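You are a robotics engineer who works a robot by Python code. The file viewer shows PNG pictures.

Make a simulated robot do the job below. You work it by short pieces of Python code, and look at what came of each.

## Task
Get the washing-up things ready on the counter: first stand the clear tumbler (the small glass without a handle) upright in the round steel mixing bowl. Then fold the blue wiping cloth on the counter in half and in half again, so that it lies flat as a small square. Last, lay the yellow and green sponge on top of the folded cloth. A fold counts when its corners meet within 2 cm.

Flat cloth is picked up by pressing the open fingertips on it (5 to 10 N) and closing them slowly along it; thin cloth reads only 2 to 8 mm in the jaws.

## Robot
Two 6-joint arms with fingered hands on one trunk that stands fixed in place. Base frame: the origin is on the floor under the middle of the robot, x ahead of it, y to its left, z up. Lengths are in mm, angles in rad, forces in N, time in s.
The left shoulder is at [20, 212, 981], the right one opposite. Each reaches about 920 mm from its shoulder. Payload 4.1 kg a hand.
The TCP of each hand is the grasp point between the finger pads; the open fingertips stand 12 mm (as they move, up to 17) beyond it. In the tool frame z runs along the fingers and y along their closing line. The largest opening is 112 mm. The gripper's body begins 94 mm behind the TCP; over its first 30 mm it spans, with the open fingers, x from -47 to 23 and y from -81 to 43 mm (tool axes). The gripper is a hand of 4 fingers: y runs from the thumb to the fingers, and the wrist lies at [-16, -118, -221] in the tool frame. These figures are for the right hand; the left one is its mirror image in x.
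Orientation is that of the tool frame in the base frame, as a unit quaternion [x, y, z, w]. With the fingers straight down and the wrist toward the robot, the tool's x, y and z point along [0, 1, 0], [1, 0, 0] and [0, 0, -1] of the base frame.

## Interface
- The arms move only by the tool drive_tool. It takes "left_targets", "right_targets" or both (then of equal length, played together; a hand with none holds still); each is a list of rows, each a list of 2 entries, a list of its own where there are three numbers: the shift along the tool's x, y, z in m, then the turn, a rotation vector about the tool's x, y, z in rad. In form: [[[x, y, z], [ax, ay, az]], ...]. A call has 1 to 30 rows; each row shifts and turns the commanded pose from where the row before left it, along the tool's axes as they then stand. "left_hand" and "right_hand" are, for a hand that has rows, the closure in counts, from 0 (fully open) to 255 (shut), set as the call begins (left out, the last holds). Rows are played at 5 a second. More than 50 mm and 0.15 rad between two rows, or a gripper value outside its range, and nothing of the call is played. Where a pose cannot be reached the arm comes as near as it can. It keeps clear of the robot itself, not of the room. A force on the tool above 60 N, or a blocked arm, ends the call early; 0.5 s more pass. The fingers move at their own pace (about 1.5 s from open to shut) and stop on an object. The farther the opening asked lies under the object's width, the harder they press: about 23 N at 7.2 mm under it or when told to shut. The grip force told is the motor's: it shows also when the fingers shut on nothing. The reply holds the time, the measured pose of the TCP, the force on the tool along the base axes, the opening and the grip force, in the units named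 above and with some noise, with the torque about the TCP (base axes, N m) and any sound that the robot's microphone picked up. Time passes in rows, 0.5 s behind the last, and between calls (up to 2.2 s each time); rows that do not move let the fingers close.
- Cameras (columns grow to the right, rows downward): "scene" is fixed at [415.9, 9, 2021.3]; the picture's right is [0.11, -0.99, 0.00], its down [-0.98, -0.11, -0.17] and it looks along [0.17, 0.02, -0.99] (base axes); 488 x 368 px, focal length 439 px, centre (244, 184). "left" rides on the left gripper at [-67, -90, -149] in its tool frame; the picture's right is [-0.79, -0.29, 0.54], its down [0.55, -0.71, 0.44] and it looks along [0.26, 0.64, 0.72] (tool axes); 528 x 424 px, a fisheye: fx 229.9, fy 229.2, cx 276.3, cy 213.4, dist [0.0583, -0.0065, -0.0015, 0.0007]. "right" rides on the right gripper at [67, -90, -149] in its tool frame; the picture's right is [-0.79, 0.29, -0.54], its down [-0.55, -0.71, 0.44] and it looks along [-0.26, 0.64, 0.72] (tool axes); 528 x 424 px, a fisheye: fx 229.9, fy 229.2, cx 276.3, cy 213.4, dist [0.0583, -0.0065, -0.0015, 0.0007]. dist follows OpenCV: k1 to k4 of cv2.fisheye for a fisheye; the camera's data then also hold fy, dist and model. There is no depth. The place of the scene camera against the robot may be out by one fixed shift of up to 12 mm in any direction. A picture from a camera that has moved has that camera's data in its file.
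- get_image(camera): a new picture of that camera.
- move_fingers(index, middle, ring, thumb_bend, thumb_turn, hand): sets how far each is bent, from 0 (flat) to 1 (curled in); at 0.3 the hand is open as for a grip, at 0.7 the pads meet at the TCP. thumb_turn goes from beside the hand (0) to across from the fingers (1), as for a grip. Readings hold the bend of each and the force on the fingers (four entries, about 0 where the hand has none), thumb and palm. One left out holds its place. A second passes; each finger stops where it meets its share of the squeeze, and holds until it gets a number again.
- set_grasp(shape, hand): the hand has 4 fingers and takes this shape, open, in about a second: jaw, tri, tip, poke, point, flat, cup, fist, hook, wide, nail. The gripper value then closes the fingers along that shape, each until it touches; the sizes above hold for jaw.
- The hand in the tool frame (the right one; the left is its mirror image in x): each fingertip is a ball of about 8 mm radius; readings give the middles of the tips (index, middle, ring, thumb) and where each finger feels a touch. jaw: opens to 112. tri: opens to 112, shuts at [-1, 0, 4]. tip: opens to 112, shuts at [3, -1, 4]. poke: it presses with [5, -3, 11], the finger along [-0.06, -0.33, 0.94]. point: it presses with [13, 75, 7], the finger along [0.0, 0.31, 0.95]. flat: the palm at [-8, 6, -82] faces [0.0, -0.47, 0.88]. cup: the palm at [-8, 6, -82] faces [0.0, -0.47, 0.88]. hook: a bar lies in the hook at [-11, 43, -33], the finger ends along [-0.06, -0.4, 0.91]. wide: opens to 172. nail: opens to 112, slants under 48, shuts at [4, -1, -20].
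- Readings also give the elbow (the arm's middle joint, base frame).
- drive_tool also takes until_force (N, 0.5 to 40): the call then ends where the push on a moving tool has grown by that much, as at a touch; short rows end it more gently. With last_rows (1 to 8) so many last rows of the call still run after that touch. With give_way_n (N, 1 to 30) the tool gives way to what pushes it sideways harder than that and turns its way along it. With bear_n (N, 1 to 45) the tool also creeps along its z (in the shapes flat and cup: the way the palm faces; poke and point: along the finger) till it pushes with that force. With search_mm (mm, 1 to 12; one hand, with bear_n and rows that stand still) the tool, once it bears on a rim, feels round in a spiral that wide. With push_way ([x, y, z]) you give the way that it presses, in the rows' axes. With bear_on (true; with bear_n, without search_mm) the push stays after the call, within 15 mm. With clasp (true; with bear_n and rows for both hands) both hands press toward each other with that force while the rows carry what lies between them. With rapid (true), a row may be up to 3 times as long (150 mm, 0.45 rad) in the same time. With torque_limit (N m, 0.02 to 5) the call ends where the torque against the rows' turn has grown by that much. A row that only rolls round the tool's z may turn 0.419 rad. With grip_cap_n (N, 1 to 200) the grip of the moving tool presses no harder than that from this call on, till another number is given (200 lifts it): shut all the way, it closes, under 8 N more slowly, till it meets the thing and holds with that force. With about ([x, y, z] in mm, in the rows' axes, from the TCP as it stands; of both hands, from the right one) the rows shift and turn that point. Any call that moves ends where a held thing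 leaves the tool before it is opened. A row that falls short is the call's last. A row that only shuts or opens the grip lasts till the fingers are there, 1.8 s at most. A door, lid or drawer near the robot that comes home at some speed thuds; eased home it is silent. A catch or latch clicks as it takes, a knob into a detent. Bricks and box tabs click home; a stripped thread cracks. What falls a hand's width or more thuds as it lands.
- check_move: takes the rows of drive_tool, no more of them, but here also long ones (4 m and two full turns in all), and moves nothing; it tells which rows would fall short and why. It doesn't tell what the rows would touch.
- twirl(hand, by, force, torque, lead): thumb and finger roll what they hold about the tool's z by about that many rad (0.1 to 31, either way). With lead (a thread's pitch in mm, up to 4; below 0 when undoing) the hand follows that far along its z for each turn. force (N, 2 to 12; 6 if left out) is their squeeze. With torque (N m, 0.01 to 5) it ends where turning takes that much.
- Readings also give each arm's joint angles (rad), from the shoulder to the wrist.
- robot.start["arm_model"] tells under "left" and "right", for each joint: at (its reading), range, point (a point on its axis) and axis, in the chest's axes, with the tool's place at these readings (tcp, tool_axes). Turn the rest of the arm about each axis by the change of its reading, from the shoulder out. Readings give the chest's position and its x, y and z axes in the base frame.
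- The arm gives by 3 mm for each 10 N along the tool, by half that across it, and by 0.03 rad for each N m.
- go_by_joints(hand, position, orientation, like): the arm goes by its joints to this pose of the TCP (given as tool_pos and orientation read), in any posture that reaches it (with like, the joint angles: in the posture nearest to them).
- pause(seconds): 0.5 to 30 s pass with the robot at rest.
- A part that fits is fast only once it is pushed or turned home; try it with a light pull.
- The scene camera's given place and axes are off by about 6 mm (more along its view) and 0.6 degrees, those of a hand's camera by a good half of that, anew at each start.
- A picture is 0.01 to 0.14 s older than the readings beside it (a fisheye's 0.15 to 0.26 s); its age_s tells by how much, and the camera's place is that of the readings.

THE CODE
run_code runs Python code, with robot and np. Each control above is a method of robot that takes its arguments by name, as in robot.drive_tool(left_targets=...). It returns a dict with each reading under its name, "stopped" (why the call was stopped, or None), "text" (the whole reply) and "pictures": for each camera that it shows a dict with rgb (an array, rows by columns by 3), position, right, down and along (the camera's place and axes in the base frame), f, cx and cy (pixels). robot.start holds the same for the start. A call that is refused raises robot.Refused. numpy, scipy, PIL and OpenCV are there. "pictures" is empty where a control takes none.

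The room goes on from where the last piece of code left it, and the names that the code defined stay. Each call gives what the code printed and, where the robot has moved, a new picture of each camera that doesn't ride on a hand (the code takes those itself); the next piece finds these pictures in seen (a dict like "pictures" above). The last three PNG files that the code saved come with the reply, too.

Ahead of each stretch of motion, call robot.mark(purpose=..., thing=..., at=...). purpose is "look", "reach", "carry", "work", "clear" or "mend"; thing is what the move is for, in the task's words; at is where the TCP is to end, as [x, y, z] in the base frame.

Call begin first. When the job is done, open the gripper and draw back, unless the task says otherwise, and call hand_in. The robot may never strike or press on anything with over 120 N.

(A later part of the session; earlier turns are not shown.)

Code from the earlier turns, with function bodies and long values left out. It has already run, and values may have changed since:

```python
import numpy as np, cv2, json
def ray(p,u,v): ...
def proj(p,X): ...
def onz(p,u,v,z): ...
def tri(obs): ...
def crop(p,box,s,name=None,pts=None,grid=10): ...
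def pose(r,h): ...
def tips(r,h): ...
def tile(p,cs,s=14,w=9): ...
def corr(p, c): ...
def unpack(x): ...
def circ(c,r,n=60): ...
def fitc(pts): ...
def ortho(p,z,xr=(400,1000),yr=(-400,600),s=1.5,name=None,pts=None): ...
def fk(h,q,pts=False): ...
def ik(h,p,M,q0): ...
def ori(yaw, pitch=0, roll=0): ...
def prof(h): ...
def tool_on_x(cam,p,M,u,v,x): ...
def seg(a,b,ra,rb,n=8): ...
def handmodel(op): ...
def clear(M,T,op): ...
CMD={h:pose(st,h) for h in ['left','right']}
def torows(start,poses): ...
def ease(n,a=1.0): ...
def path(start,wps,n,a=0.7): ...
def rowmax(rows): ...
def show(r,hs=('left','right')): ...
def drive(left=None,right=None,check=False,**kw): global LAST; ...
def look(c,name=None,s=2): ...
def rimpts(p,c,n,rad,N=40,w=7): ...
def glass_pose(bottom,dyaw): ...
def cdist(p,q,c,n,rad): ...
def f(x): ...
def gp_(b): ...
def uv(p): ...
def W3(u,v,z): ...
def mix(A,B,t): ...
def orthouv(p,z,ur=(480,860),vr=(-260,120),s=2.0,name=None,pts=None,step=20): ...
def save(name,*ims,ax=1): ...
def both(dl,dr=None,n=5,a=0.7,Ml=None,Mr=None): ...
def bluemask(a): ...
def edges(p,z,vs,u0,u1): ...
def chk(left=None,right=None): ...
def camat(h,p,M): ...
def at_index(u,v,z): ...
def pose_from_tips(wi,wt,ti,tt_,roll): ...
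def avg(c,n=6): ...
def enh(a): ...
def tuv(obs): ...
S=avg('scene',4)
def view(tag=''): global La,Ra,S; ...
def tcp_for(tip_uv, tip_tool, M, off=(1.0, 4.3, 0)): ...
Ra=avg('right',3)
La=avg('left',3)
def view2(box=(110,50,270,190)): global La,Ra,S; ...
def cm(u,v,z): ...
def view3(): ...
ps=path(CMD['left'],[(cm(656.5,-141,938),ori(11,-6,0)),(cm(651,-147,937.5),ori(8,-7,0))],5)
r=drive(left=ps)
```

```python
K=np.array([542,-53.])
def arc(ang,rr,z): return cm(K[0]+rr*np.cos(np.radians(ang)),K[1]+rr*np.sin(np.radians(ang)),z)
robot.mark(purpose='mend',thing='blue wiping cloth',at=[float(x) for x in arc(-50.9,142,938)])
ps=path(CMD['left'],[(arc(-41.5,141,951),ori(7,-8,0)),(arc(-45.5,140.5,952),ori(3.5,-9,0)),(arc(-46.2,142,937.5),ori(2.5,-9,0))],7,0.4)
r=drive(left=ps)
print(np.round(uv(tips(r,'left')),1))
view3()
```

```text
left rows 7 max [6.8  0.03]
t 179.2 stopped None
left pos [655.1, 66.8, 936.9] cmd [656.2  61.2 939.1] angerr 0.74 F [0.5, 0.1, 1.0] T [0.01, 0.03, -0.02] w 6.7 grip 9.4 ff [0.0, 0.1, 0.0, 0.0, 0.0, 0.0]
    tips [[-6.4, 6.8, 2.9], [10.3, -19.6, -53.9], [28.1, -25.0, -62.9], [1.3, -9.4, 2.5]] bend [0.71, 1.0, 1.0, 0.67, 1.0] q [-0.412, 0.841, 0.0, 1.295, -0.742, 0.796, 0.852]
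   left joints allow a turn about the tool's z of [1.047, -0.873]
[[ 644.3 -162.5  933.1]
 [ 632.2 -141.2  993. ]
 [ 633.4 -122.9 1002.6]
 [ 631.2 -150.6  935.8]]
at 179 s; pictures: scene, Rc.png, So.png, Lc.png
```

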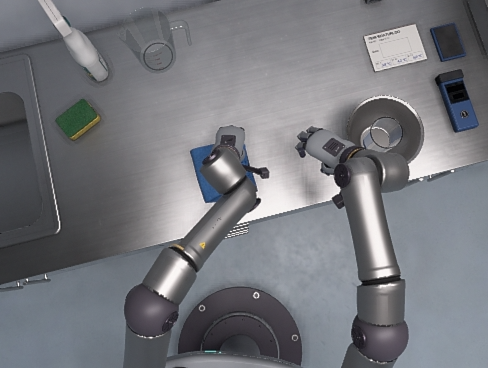

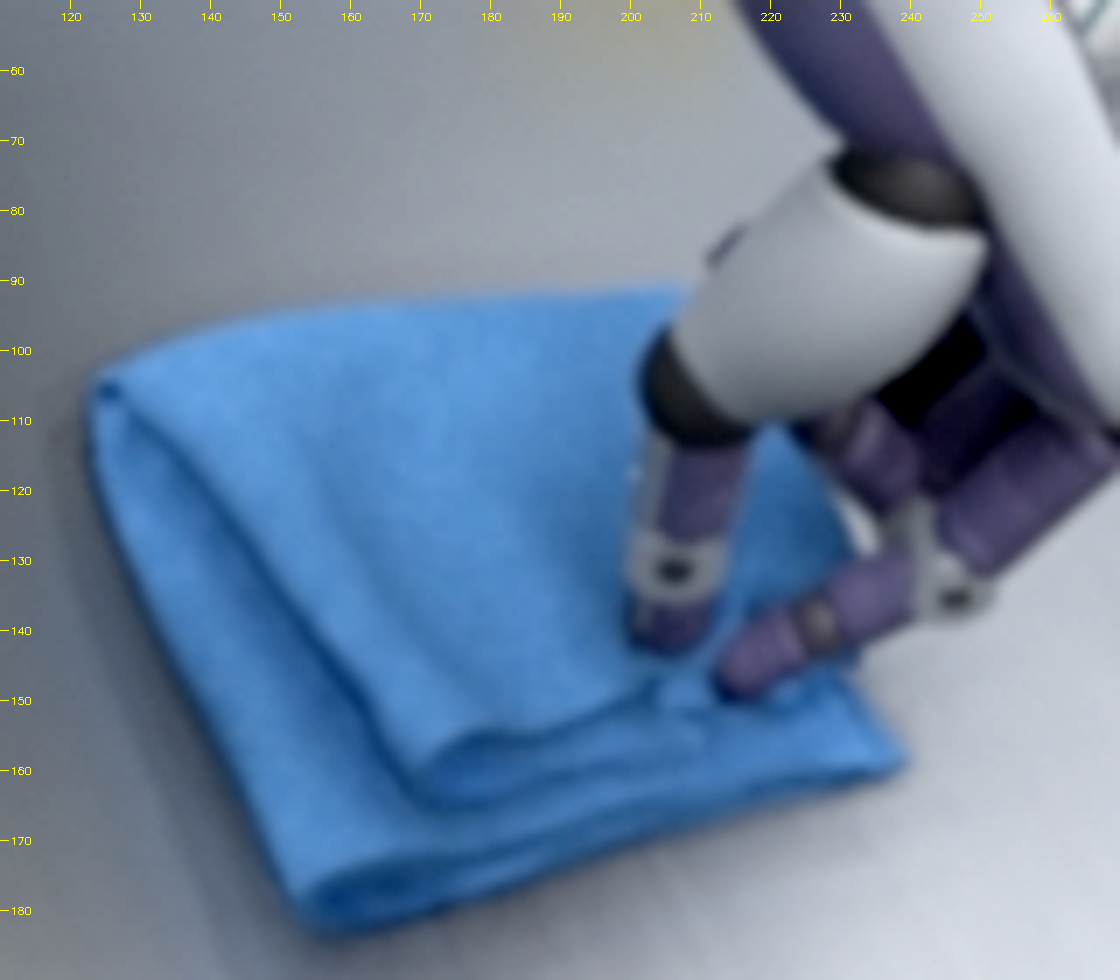

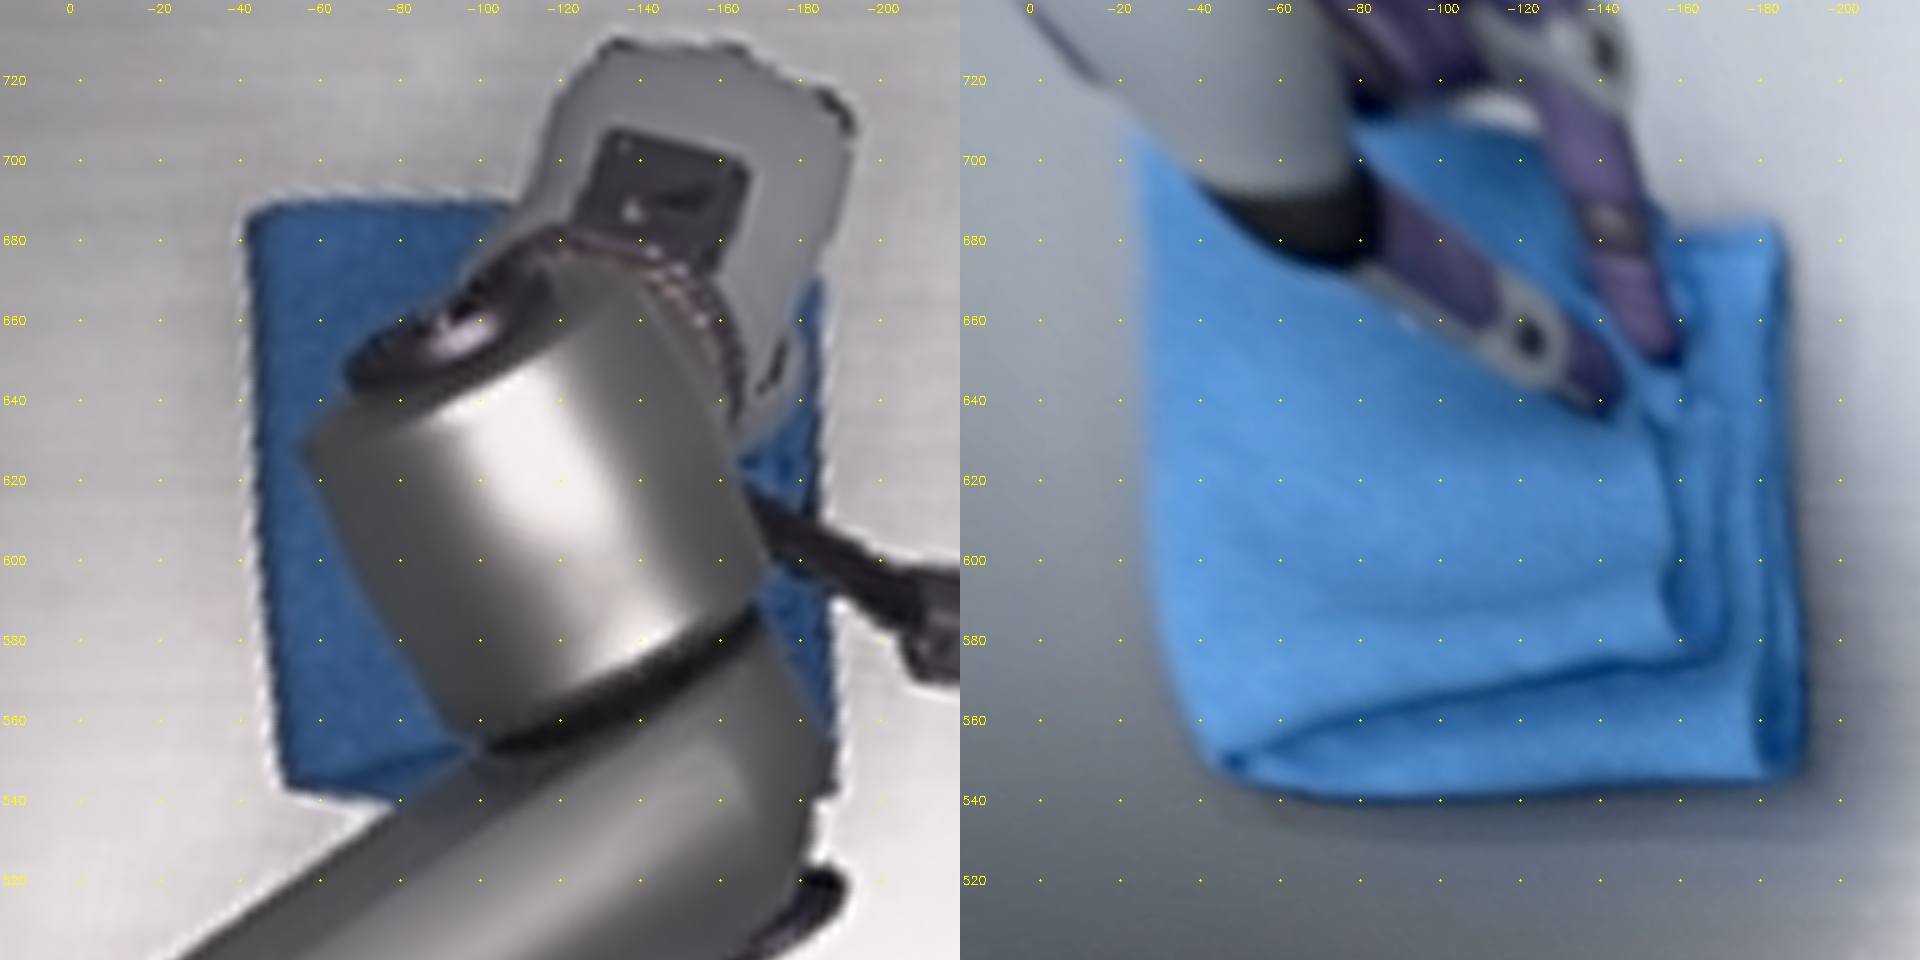

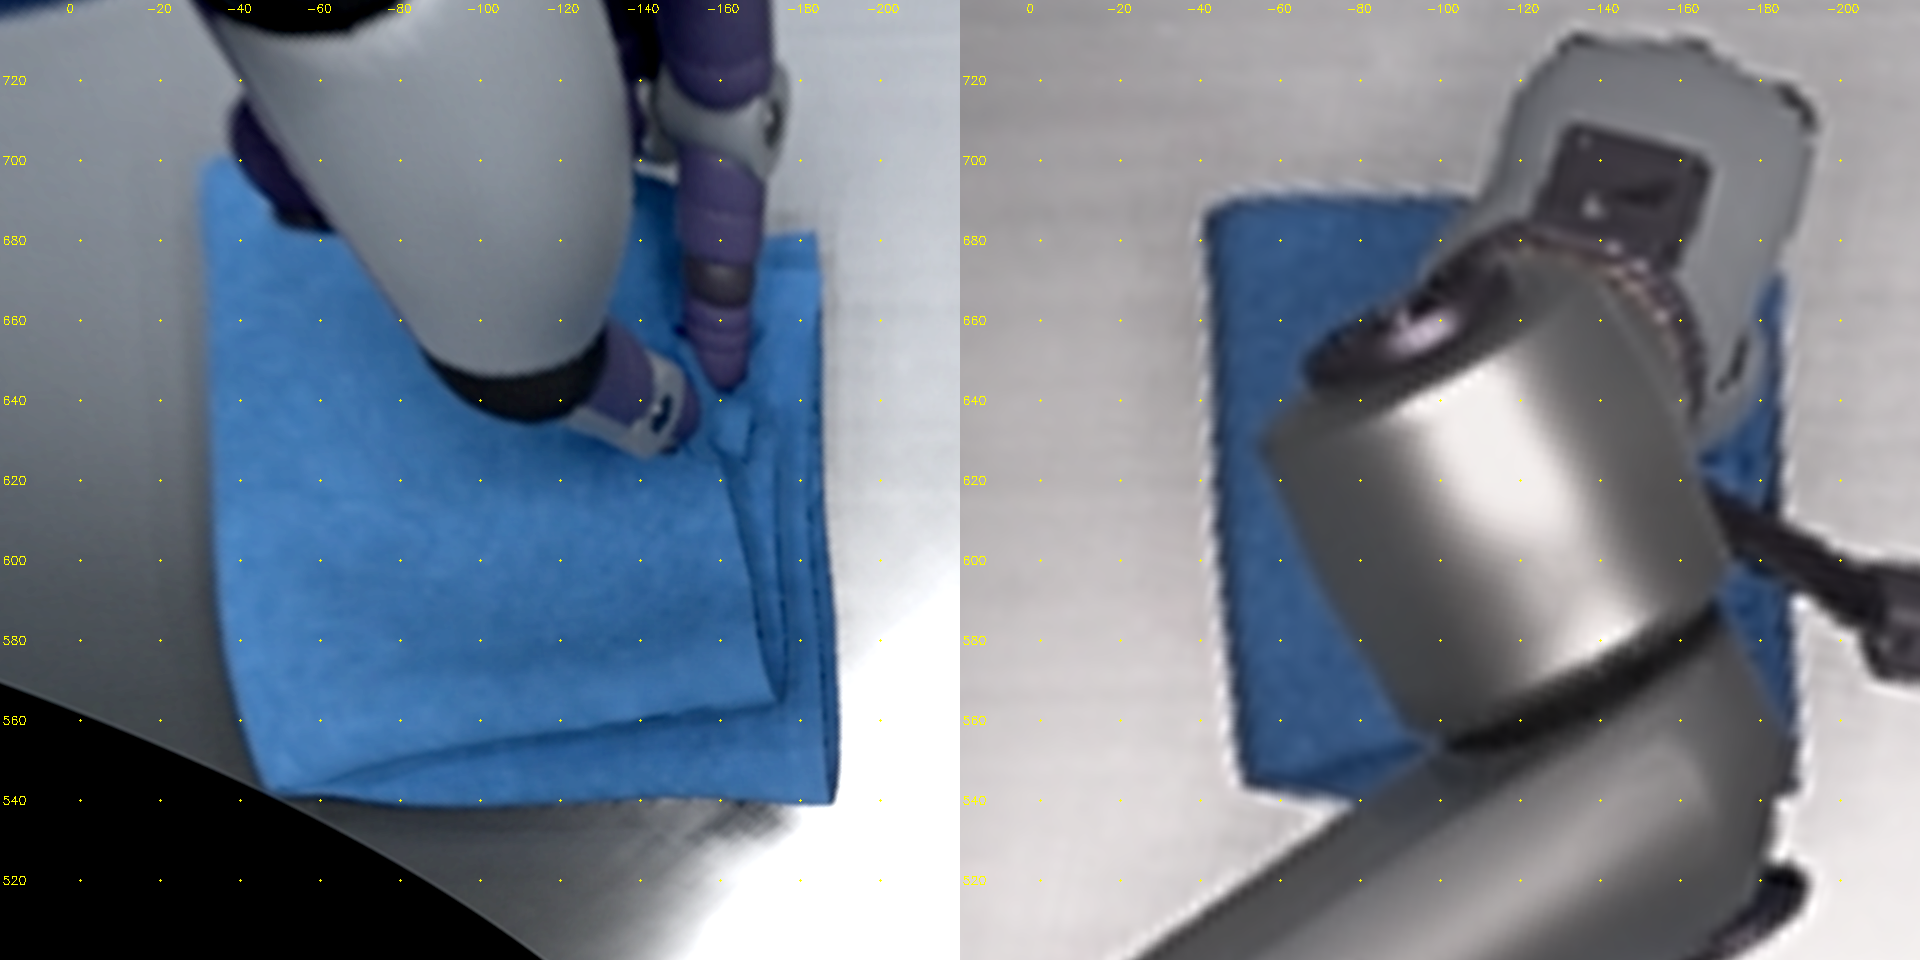

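```python
view3()
print(CMD['left'][0], uv(CMD['left'][0]))
```

```text
[656.23  61.16 939.1 ] [ 639.28 -160.29  939.1 ]
at 179 s; pictures: Rc.png, So.png, Lc.png
```

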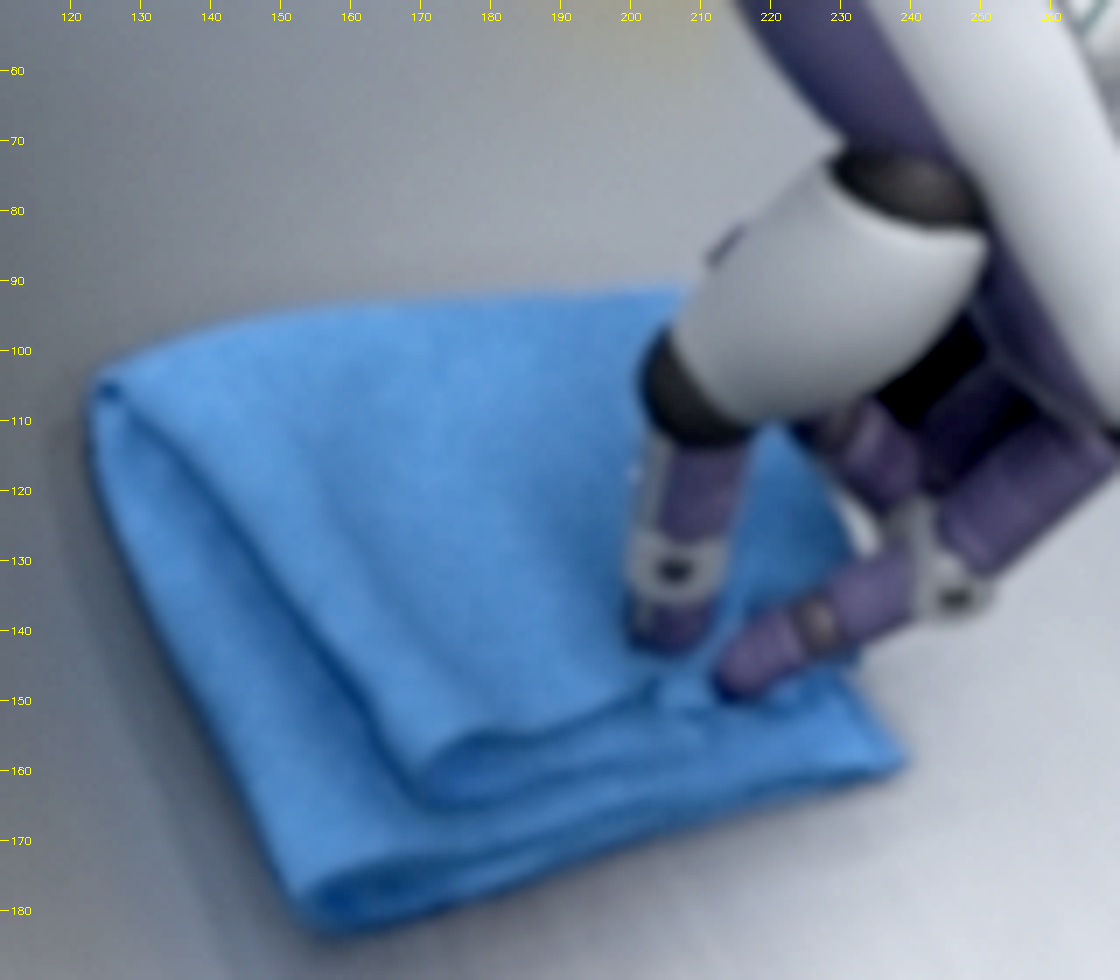

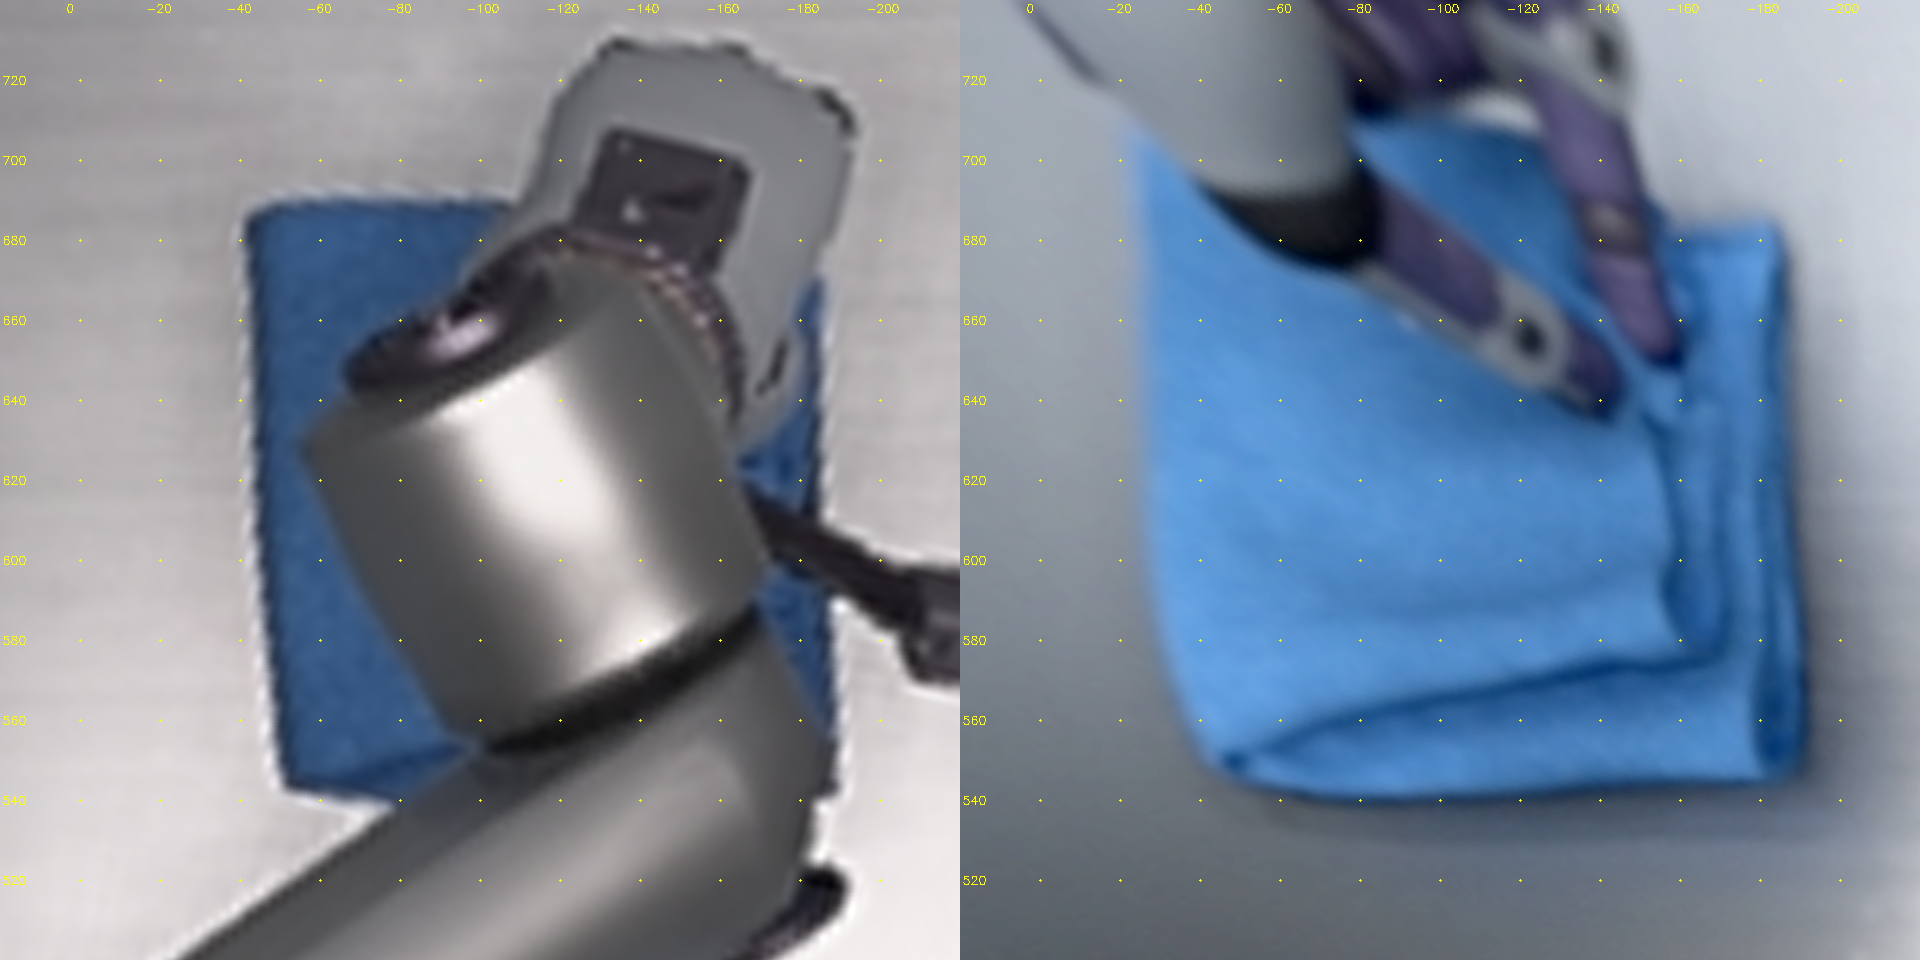

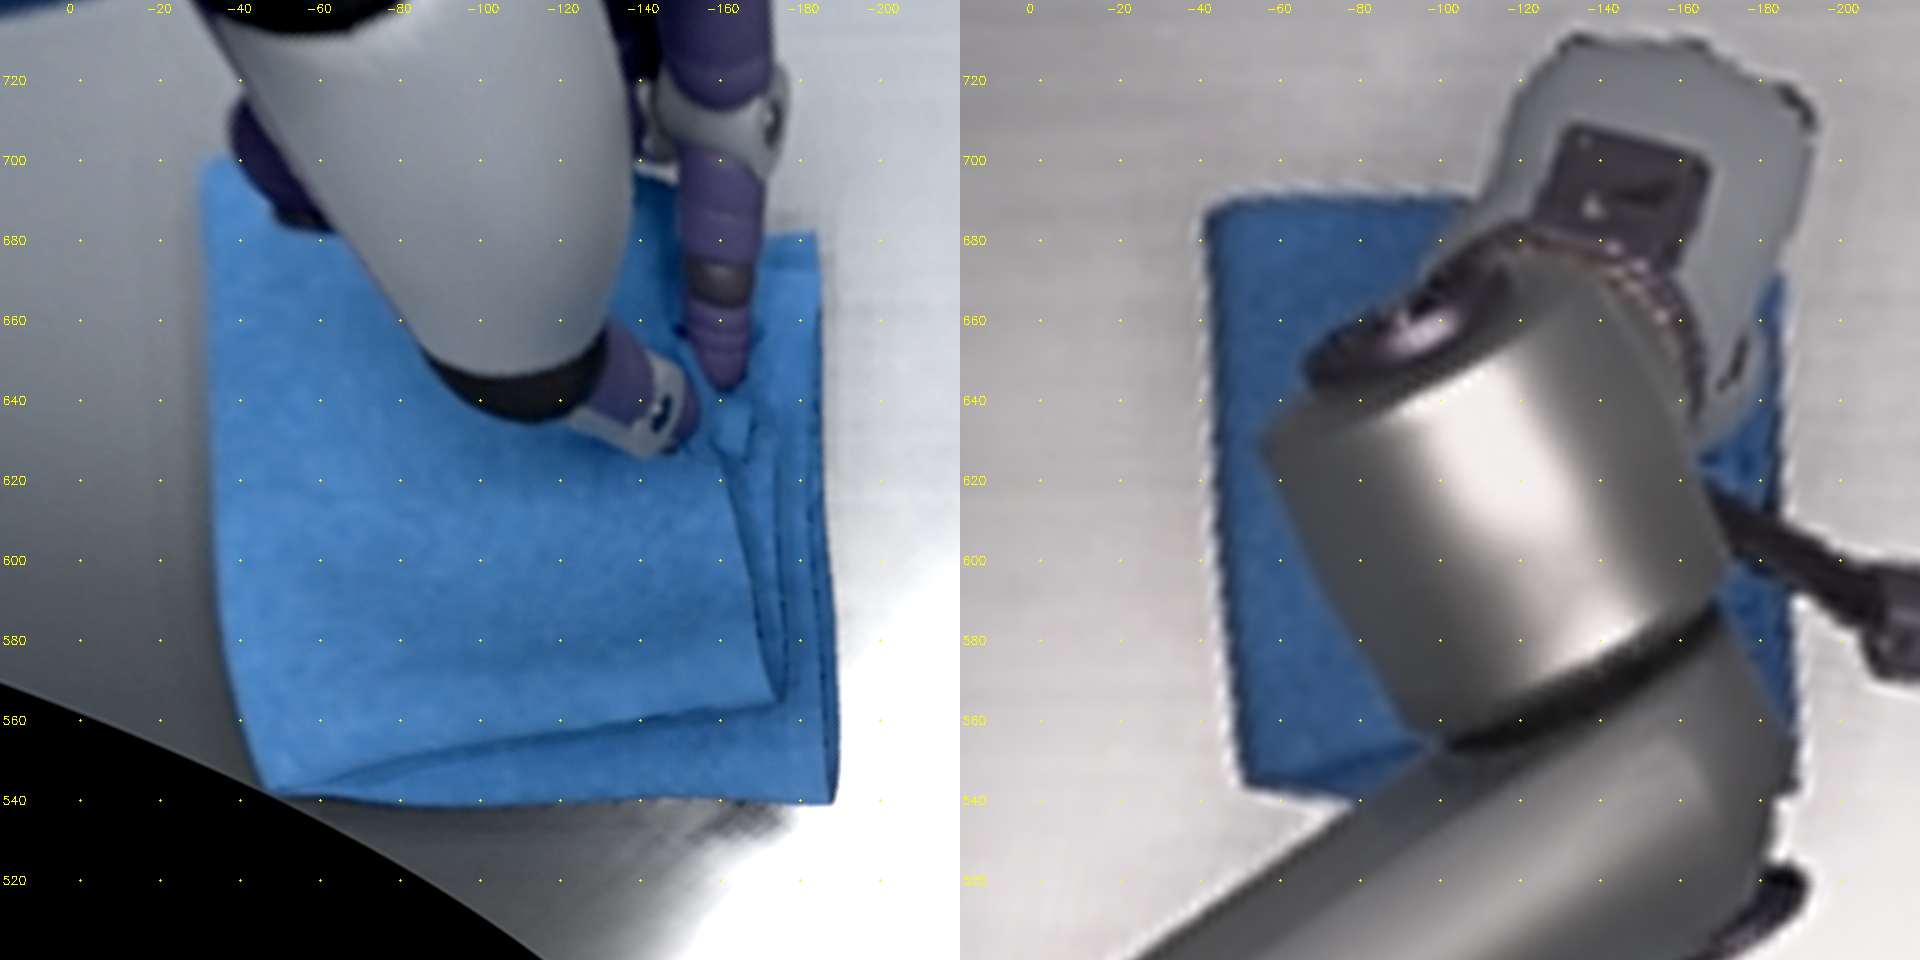

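```python
Ra0,La0,S0=Ra,La,S
robot.mark(purpose='mend',thing='blue wiping cloth',at=[float(x) for x in arc(-54,133,968)])
ps=path(CMD['left'],[(arc(-44.5,137,958),ori(2.5,-10,0)),(arc(-46.5,133,970),ori(0,-11,0)),(arc(-54,132,969),ori(-5,-11,0))],12)
r=drive(left=ps,check=True)
r=drive(left=ps)
view3()
```

```text
left rows 12 max [7.28 0.02]
every row is in reach
left fingertips at the last pose, as now bent (base frame): [[642.0, 47.0, 965.0], [629.0, 67.0, 1026.0], [628.0, 84.0, 1036.0], [627.0, 57.0, 969.0]]
left rows 12 max [7.28 0.02]
t 181.8 stopped None
left pos [636.8, 54.4, 968.5] cmd [638.1  50.2 970.6] angerr 0.38 F [0.8, -0.3, 0.1] T [-0.05, -0.03, 0.02] w 6.7 grip 9.9 ff [0.0, 0.0, 0.0, 0.1, 0.0, 0.1]
    tips [[-6.4, 6.8, 2.9], [10.3, -19.6, -53.9], [28.1, -25.0, -62.9], [-0.7, -9.8, 2.3]] bend [0.71, 1.0, 1.0, 0.67, 1.0] q [-0.447, 0.81, 0.0, 1.227, -0.6, 0.881, 0.62]
   left joints allow a turn about the tool's z of [0.873, -1.047]
at 182 s; pictures: scene, Rc.png, So.png, Lc.png
```

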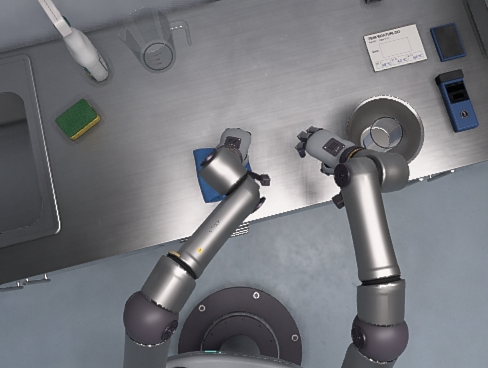

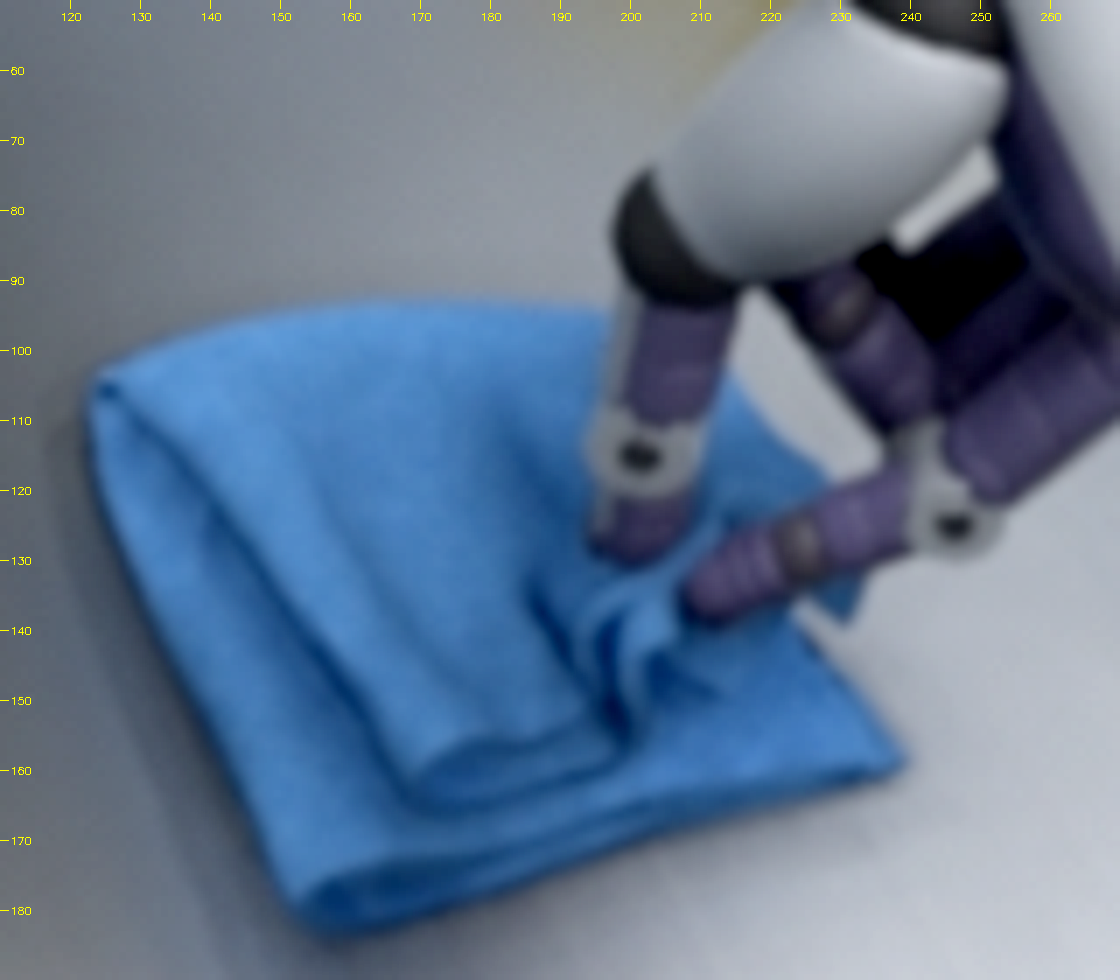

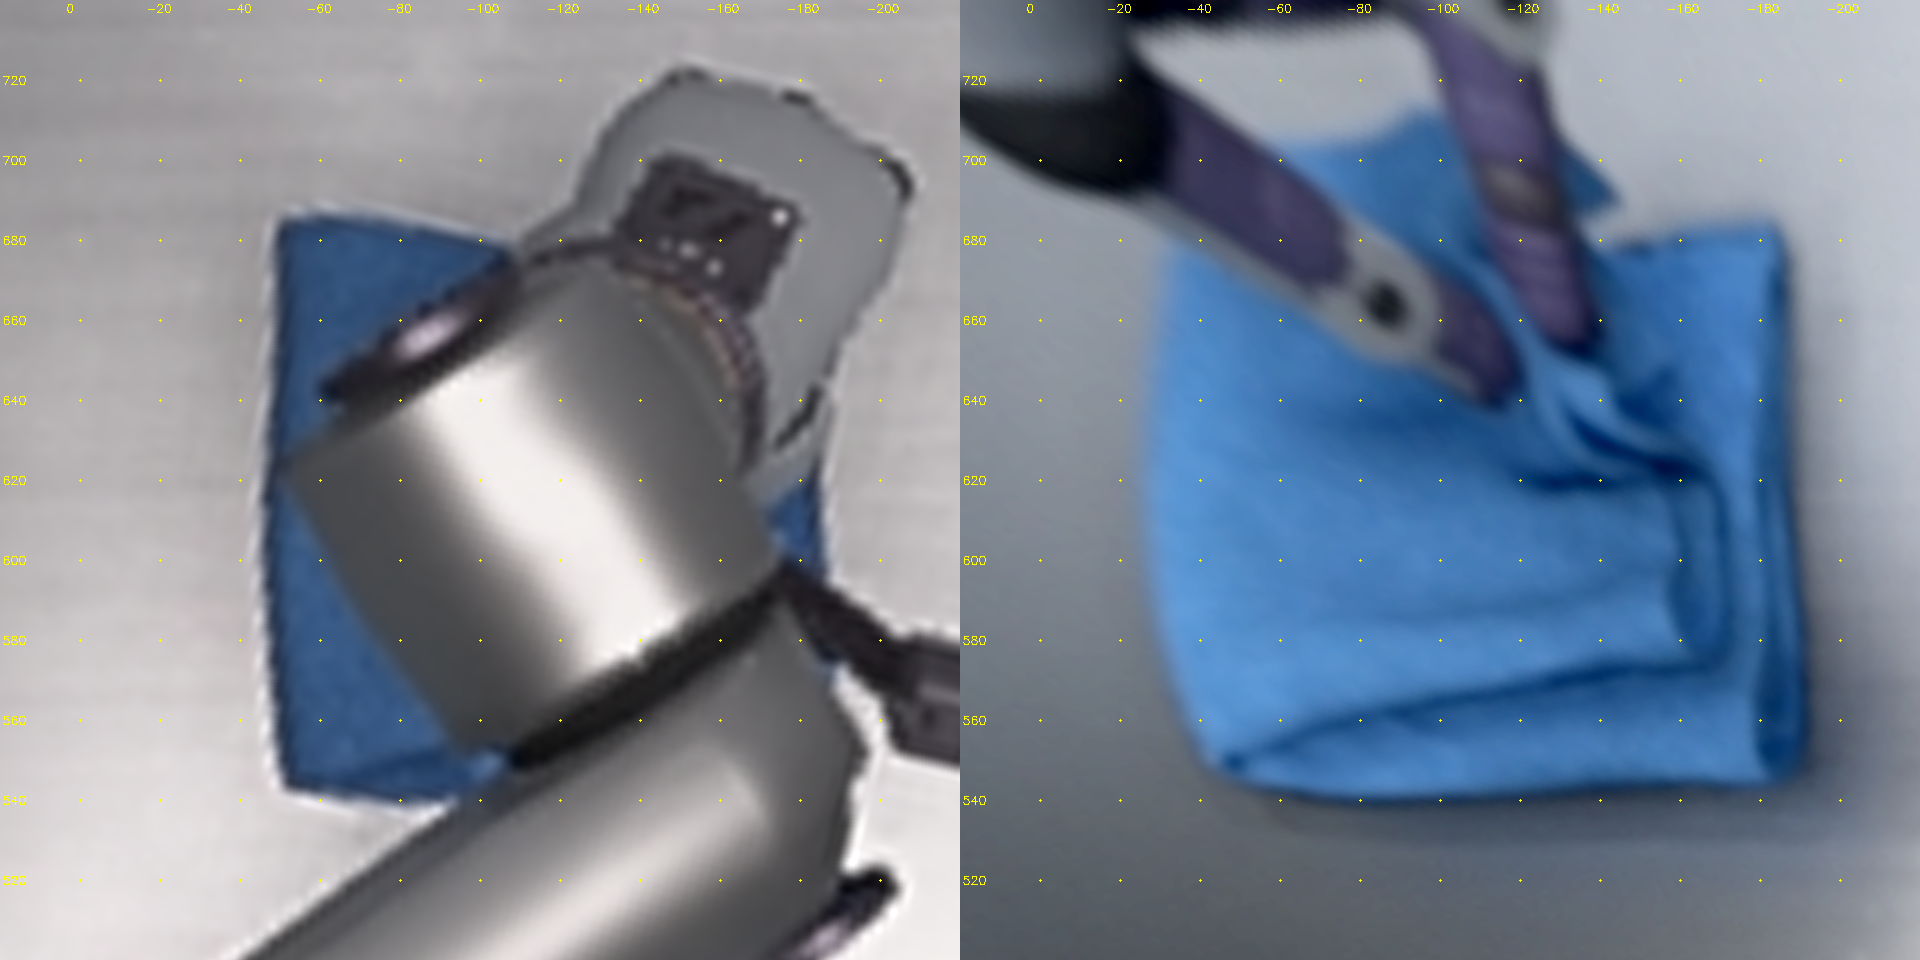

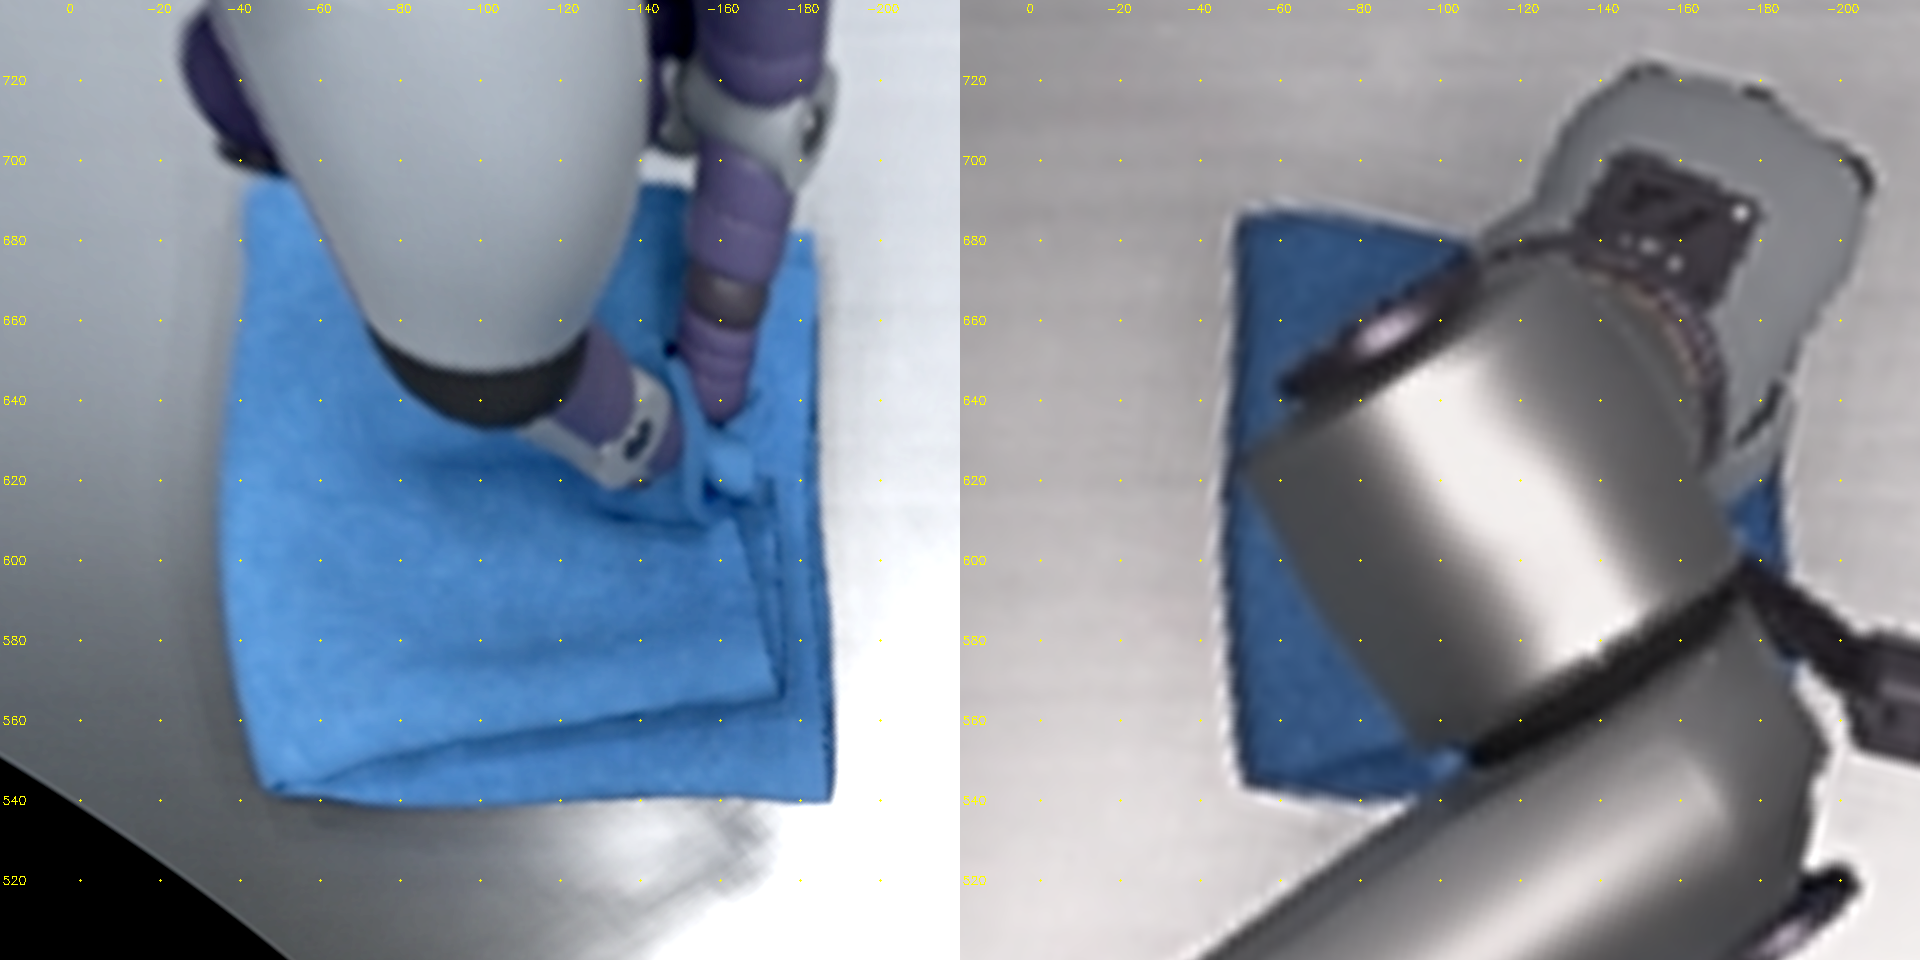

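```python
def lpx(P,u,v,z=916): q=proj(P,W3(u,v,z)); return (P,q[0],q[1])
print('cams',uv(Ra['position']),uv(La['position']))
a=enh(crop(Ra,(140,125,220,190),12)); 
q=proj(La,W3(570,-178,925)); print(q)
b=enh(crop(La,(int(q[0])-45,int(q[1])-45,int(q[0])+35,int(q[1])+35),10))
save('Rc.png',a,b)
print('nose top',tuv([(Ra,168.6,159.7),lpx(La,566,-175)]))
print('nose low',tuv([(Ra,151.3,177.5),lpx(La,539.5,-188)]))
print('l4 top',tuv([(Ra,180,155.3),lpx(La,582,-169.5)]))
print('l4 600',tuv([(Ra,188,155.5),lpx(La,598,-165)]))
print('l3 590',tuv([(Ra,183,164.5),lpx(La,590,-176)]))
print('l2 top',tuv([(Ra,166,172.8),lpx(La,560,-186)]))
print(r['right_tool_pos'],r['right_joint angles'],r['right_fingertips'],r['right_gripper_width'])
```

```text
cams [ 458.61 -323.66 1157.37] [ 536.9  -196.98 1132.82]
[350.82 283.11]
Traceback (most recent call last):
  File "code105", line 6, in <module>
    save('Rc.png',a,b)
    ~~~~^^^^^^^^^^^^^^
  File "code21", line 17, in save
    def save(name,*ims,ax=1): Image.fromarray(np.concatenate(ims,ax)).save(name)
                                              ~~~~~~~~~~~~~~^^^^^^^^
ValueError: all the input array dimensions except for the concatenation axis must match exactly, but along dimension 0, the array at index 0 has size 780 and the array at index 1 has size 800
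at 182 s; pictures: none, as the robot has not moved
```

```python
a=enh(crop(Ra,(140,120,220,200),12)); 
b=enh(crop(La,(305,238,385,318),12))
save('Rc.png',a,b)
print('nose top',tuv([(Ra,168.6,159.7),lpx(La,566,-175)]))
print('nose low',tuv([(Ra,151.3,177.5),lpx(La,539.5,-188)]))
print('l4 top',tuv([(Ra,180,155.3),lpx(La,582,-169.5)]))
print('l4 600',tuv([(Ra,188,155.5),lpx(La,598,-165)]))
print('l3 590',tuv([(Ra,183,164.5),lpx(La,590,-176)]))
print('l2 top',tuv([(Ra,166,172.8),lpx(La,560,-186)]))
print(r['right_tool_pos'],r['right_joint angles'],r['right_fingertips'],r['right_gripper_width'])
```

```text
nose top (array([ 563.1, -178. ,  942. ]), [array([-0.6, -0.1]), array([-0.3, -0.8])])
nose low (array([ 539.5, -188.7,  930.6]), [array([-0.2, -0. ]), array([-0.1, -0.2])])
l4 top (array([ 578.7, -173.7,  940.7]), [array([-1.7, -0.3]), array([-0.9, -2.3])])
l4 600 (array([ 596.5, -167.7,  927.5]), [array([-1.5, -0.2]), array([-0.8, -2. ])])
l3 590 (array([ 588.7, -176.6,  921.9]), [array([-0.1, -0. ]), array([-0.1, -0.1])])
l2 top (array([ 558.9, -186.9,  929.3]), [array([-0.3, -0.1]), array([-0.2, -0.4])])
[648.9, -126.8, 1006.8] [-0.232, 0.768, 0.0, 0.932, 0.082, 1.019, -0.749] [[8.6, 29.8, 5.0], [-11.1, 31.3, 4.0], [-30.6, 30.9, -0.3], [0.5, -32.3, 2.8]] 45.7
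at 182 s; pictures: Rc.png
```

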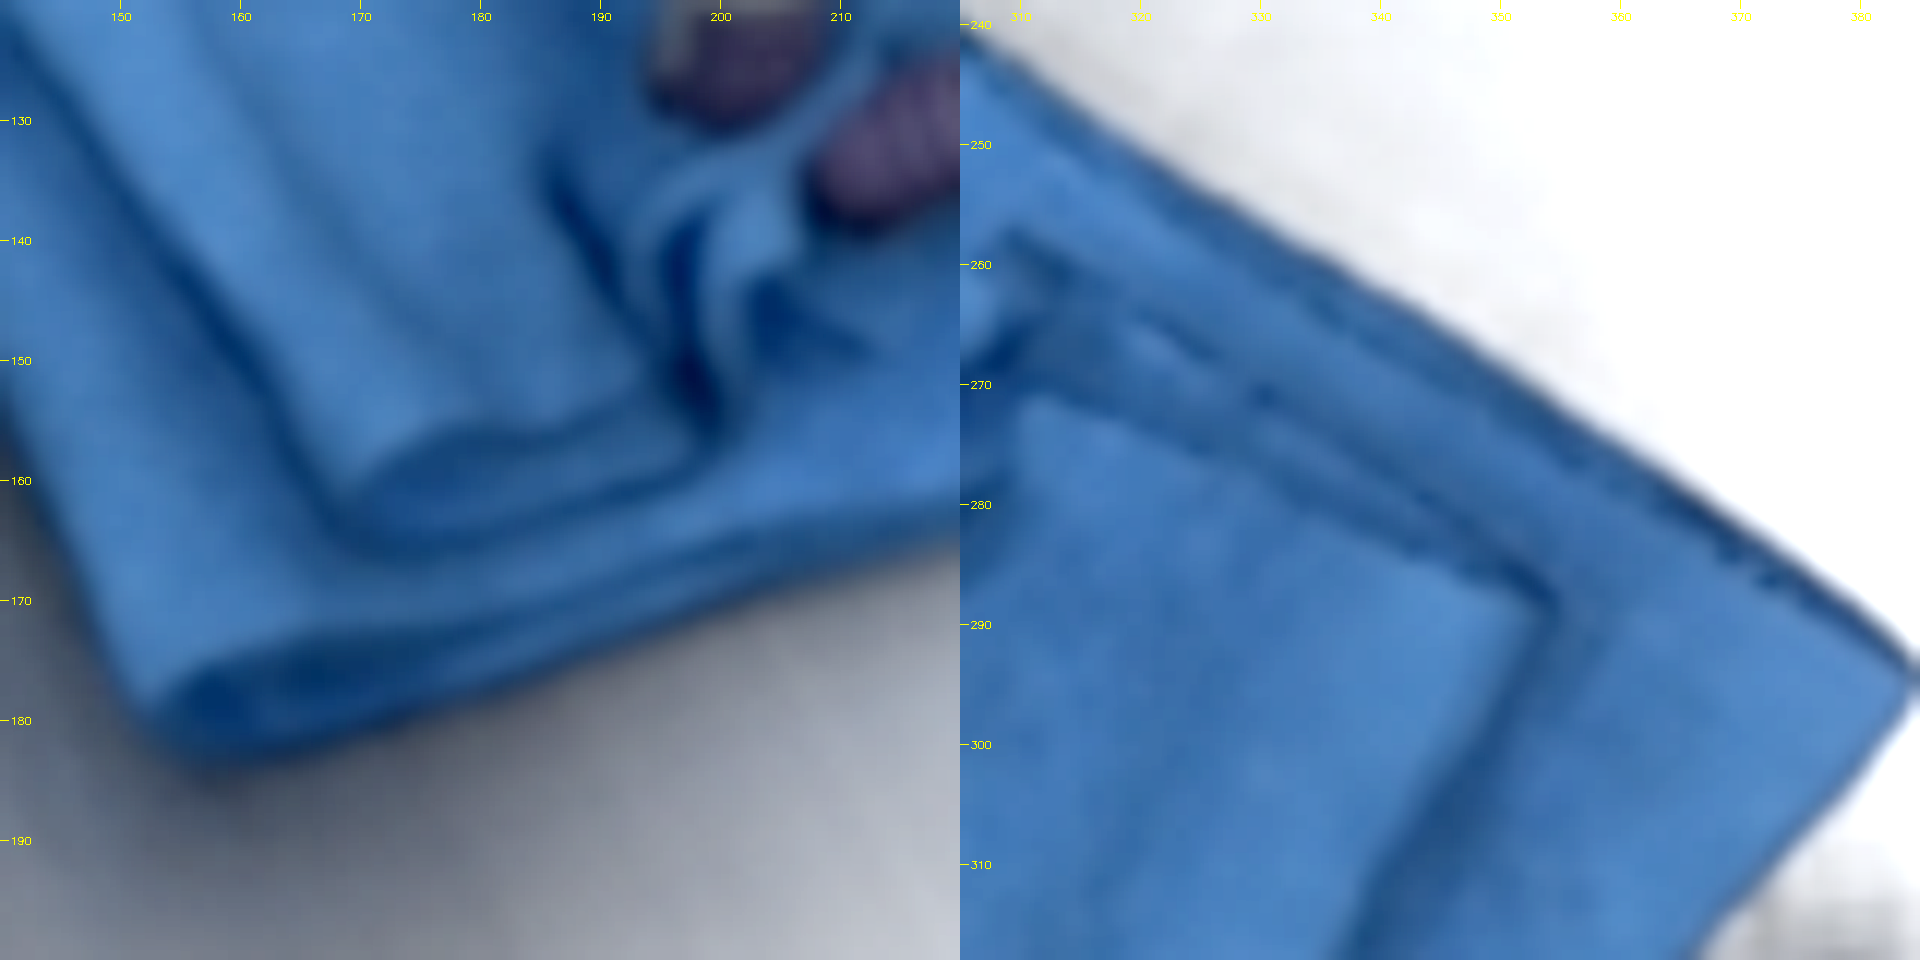

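```python
robot.mark(purpose='mend',thing='blue wiping cloth',at=[float(x) for x in arc(-52.3,143,938)])
ps=path(CMD['left'],[(arc(-50.5,139,958),ori(-3,-10,0)),(arc(-51,143,946),ori(-3,-9,0)),(arc(-52.3,143,938),ori(-3.5,-9,0))],10)
r=drive(left=ps)
view3()
```

```text
left rows 10 max [5.35 0.01]
t 184.3 stopped None
left pos [649.6, 52.0, 939.8] cmd [649.5  47.5 939.6] angerr 0.49 F [1.1, 0.6, 0.3] T [0.0, -0.01, -0.03] w 6.7 grip 9.3 ff [0.0, 0.0, 0.1, 0.1, 0.0, 0.0]
    tips [[-6.4, 6.8, 2.9], [10.3, -19.6, -53.9], [28.1, -25.0, -62.9], [-0.7, -9.8, 2.3]] bend [0.71, 1.0, 1.0, 0.67, 1.0] q [-0.428, 0.84, 0.0, 1.297, -0.691, 0.773, 0.73]
   left joints allow a turn about the tool's z of [1.047, -1.047]
at 184 s; pictures: scene, Rc.png, So.png, Lc.png
```

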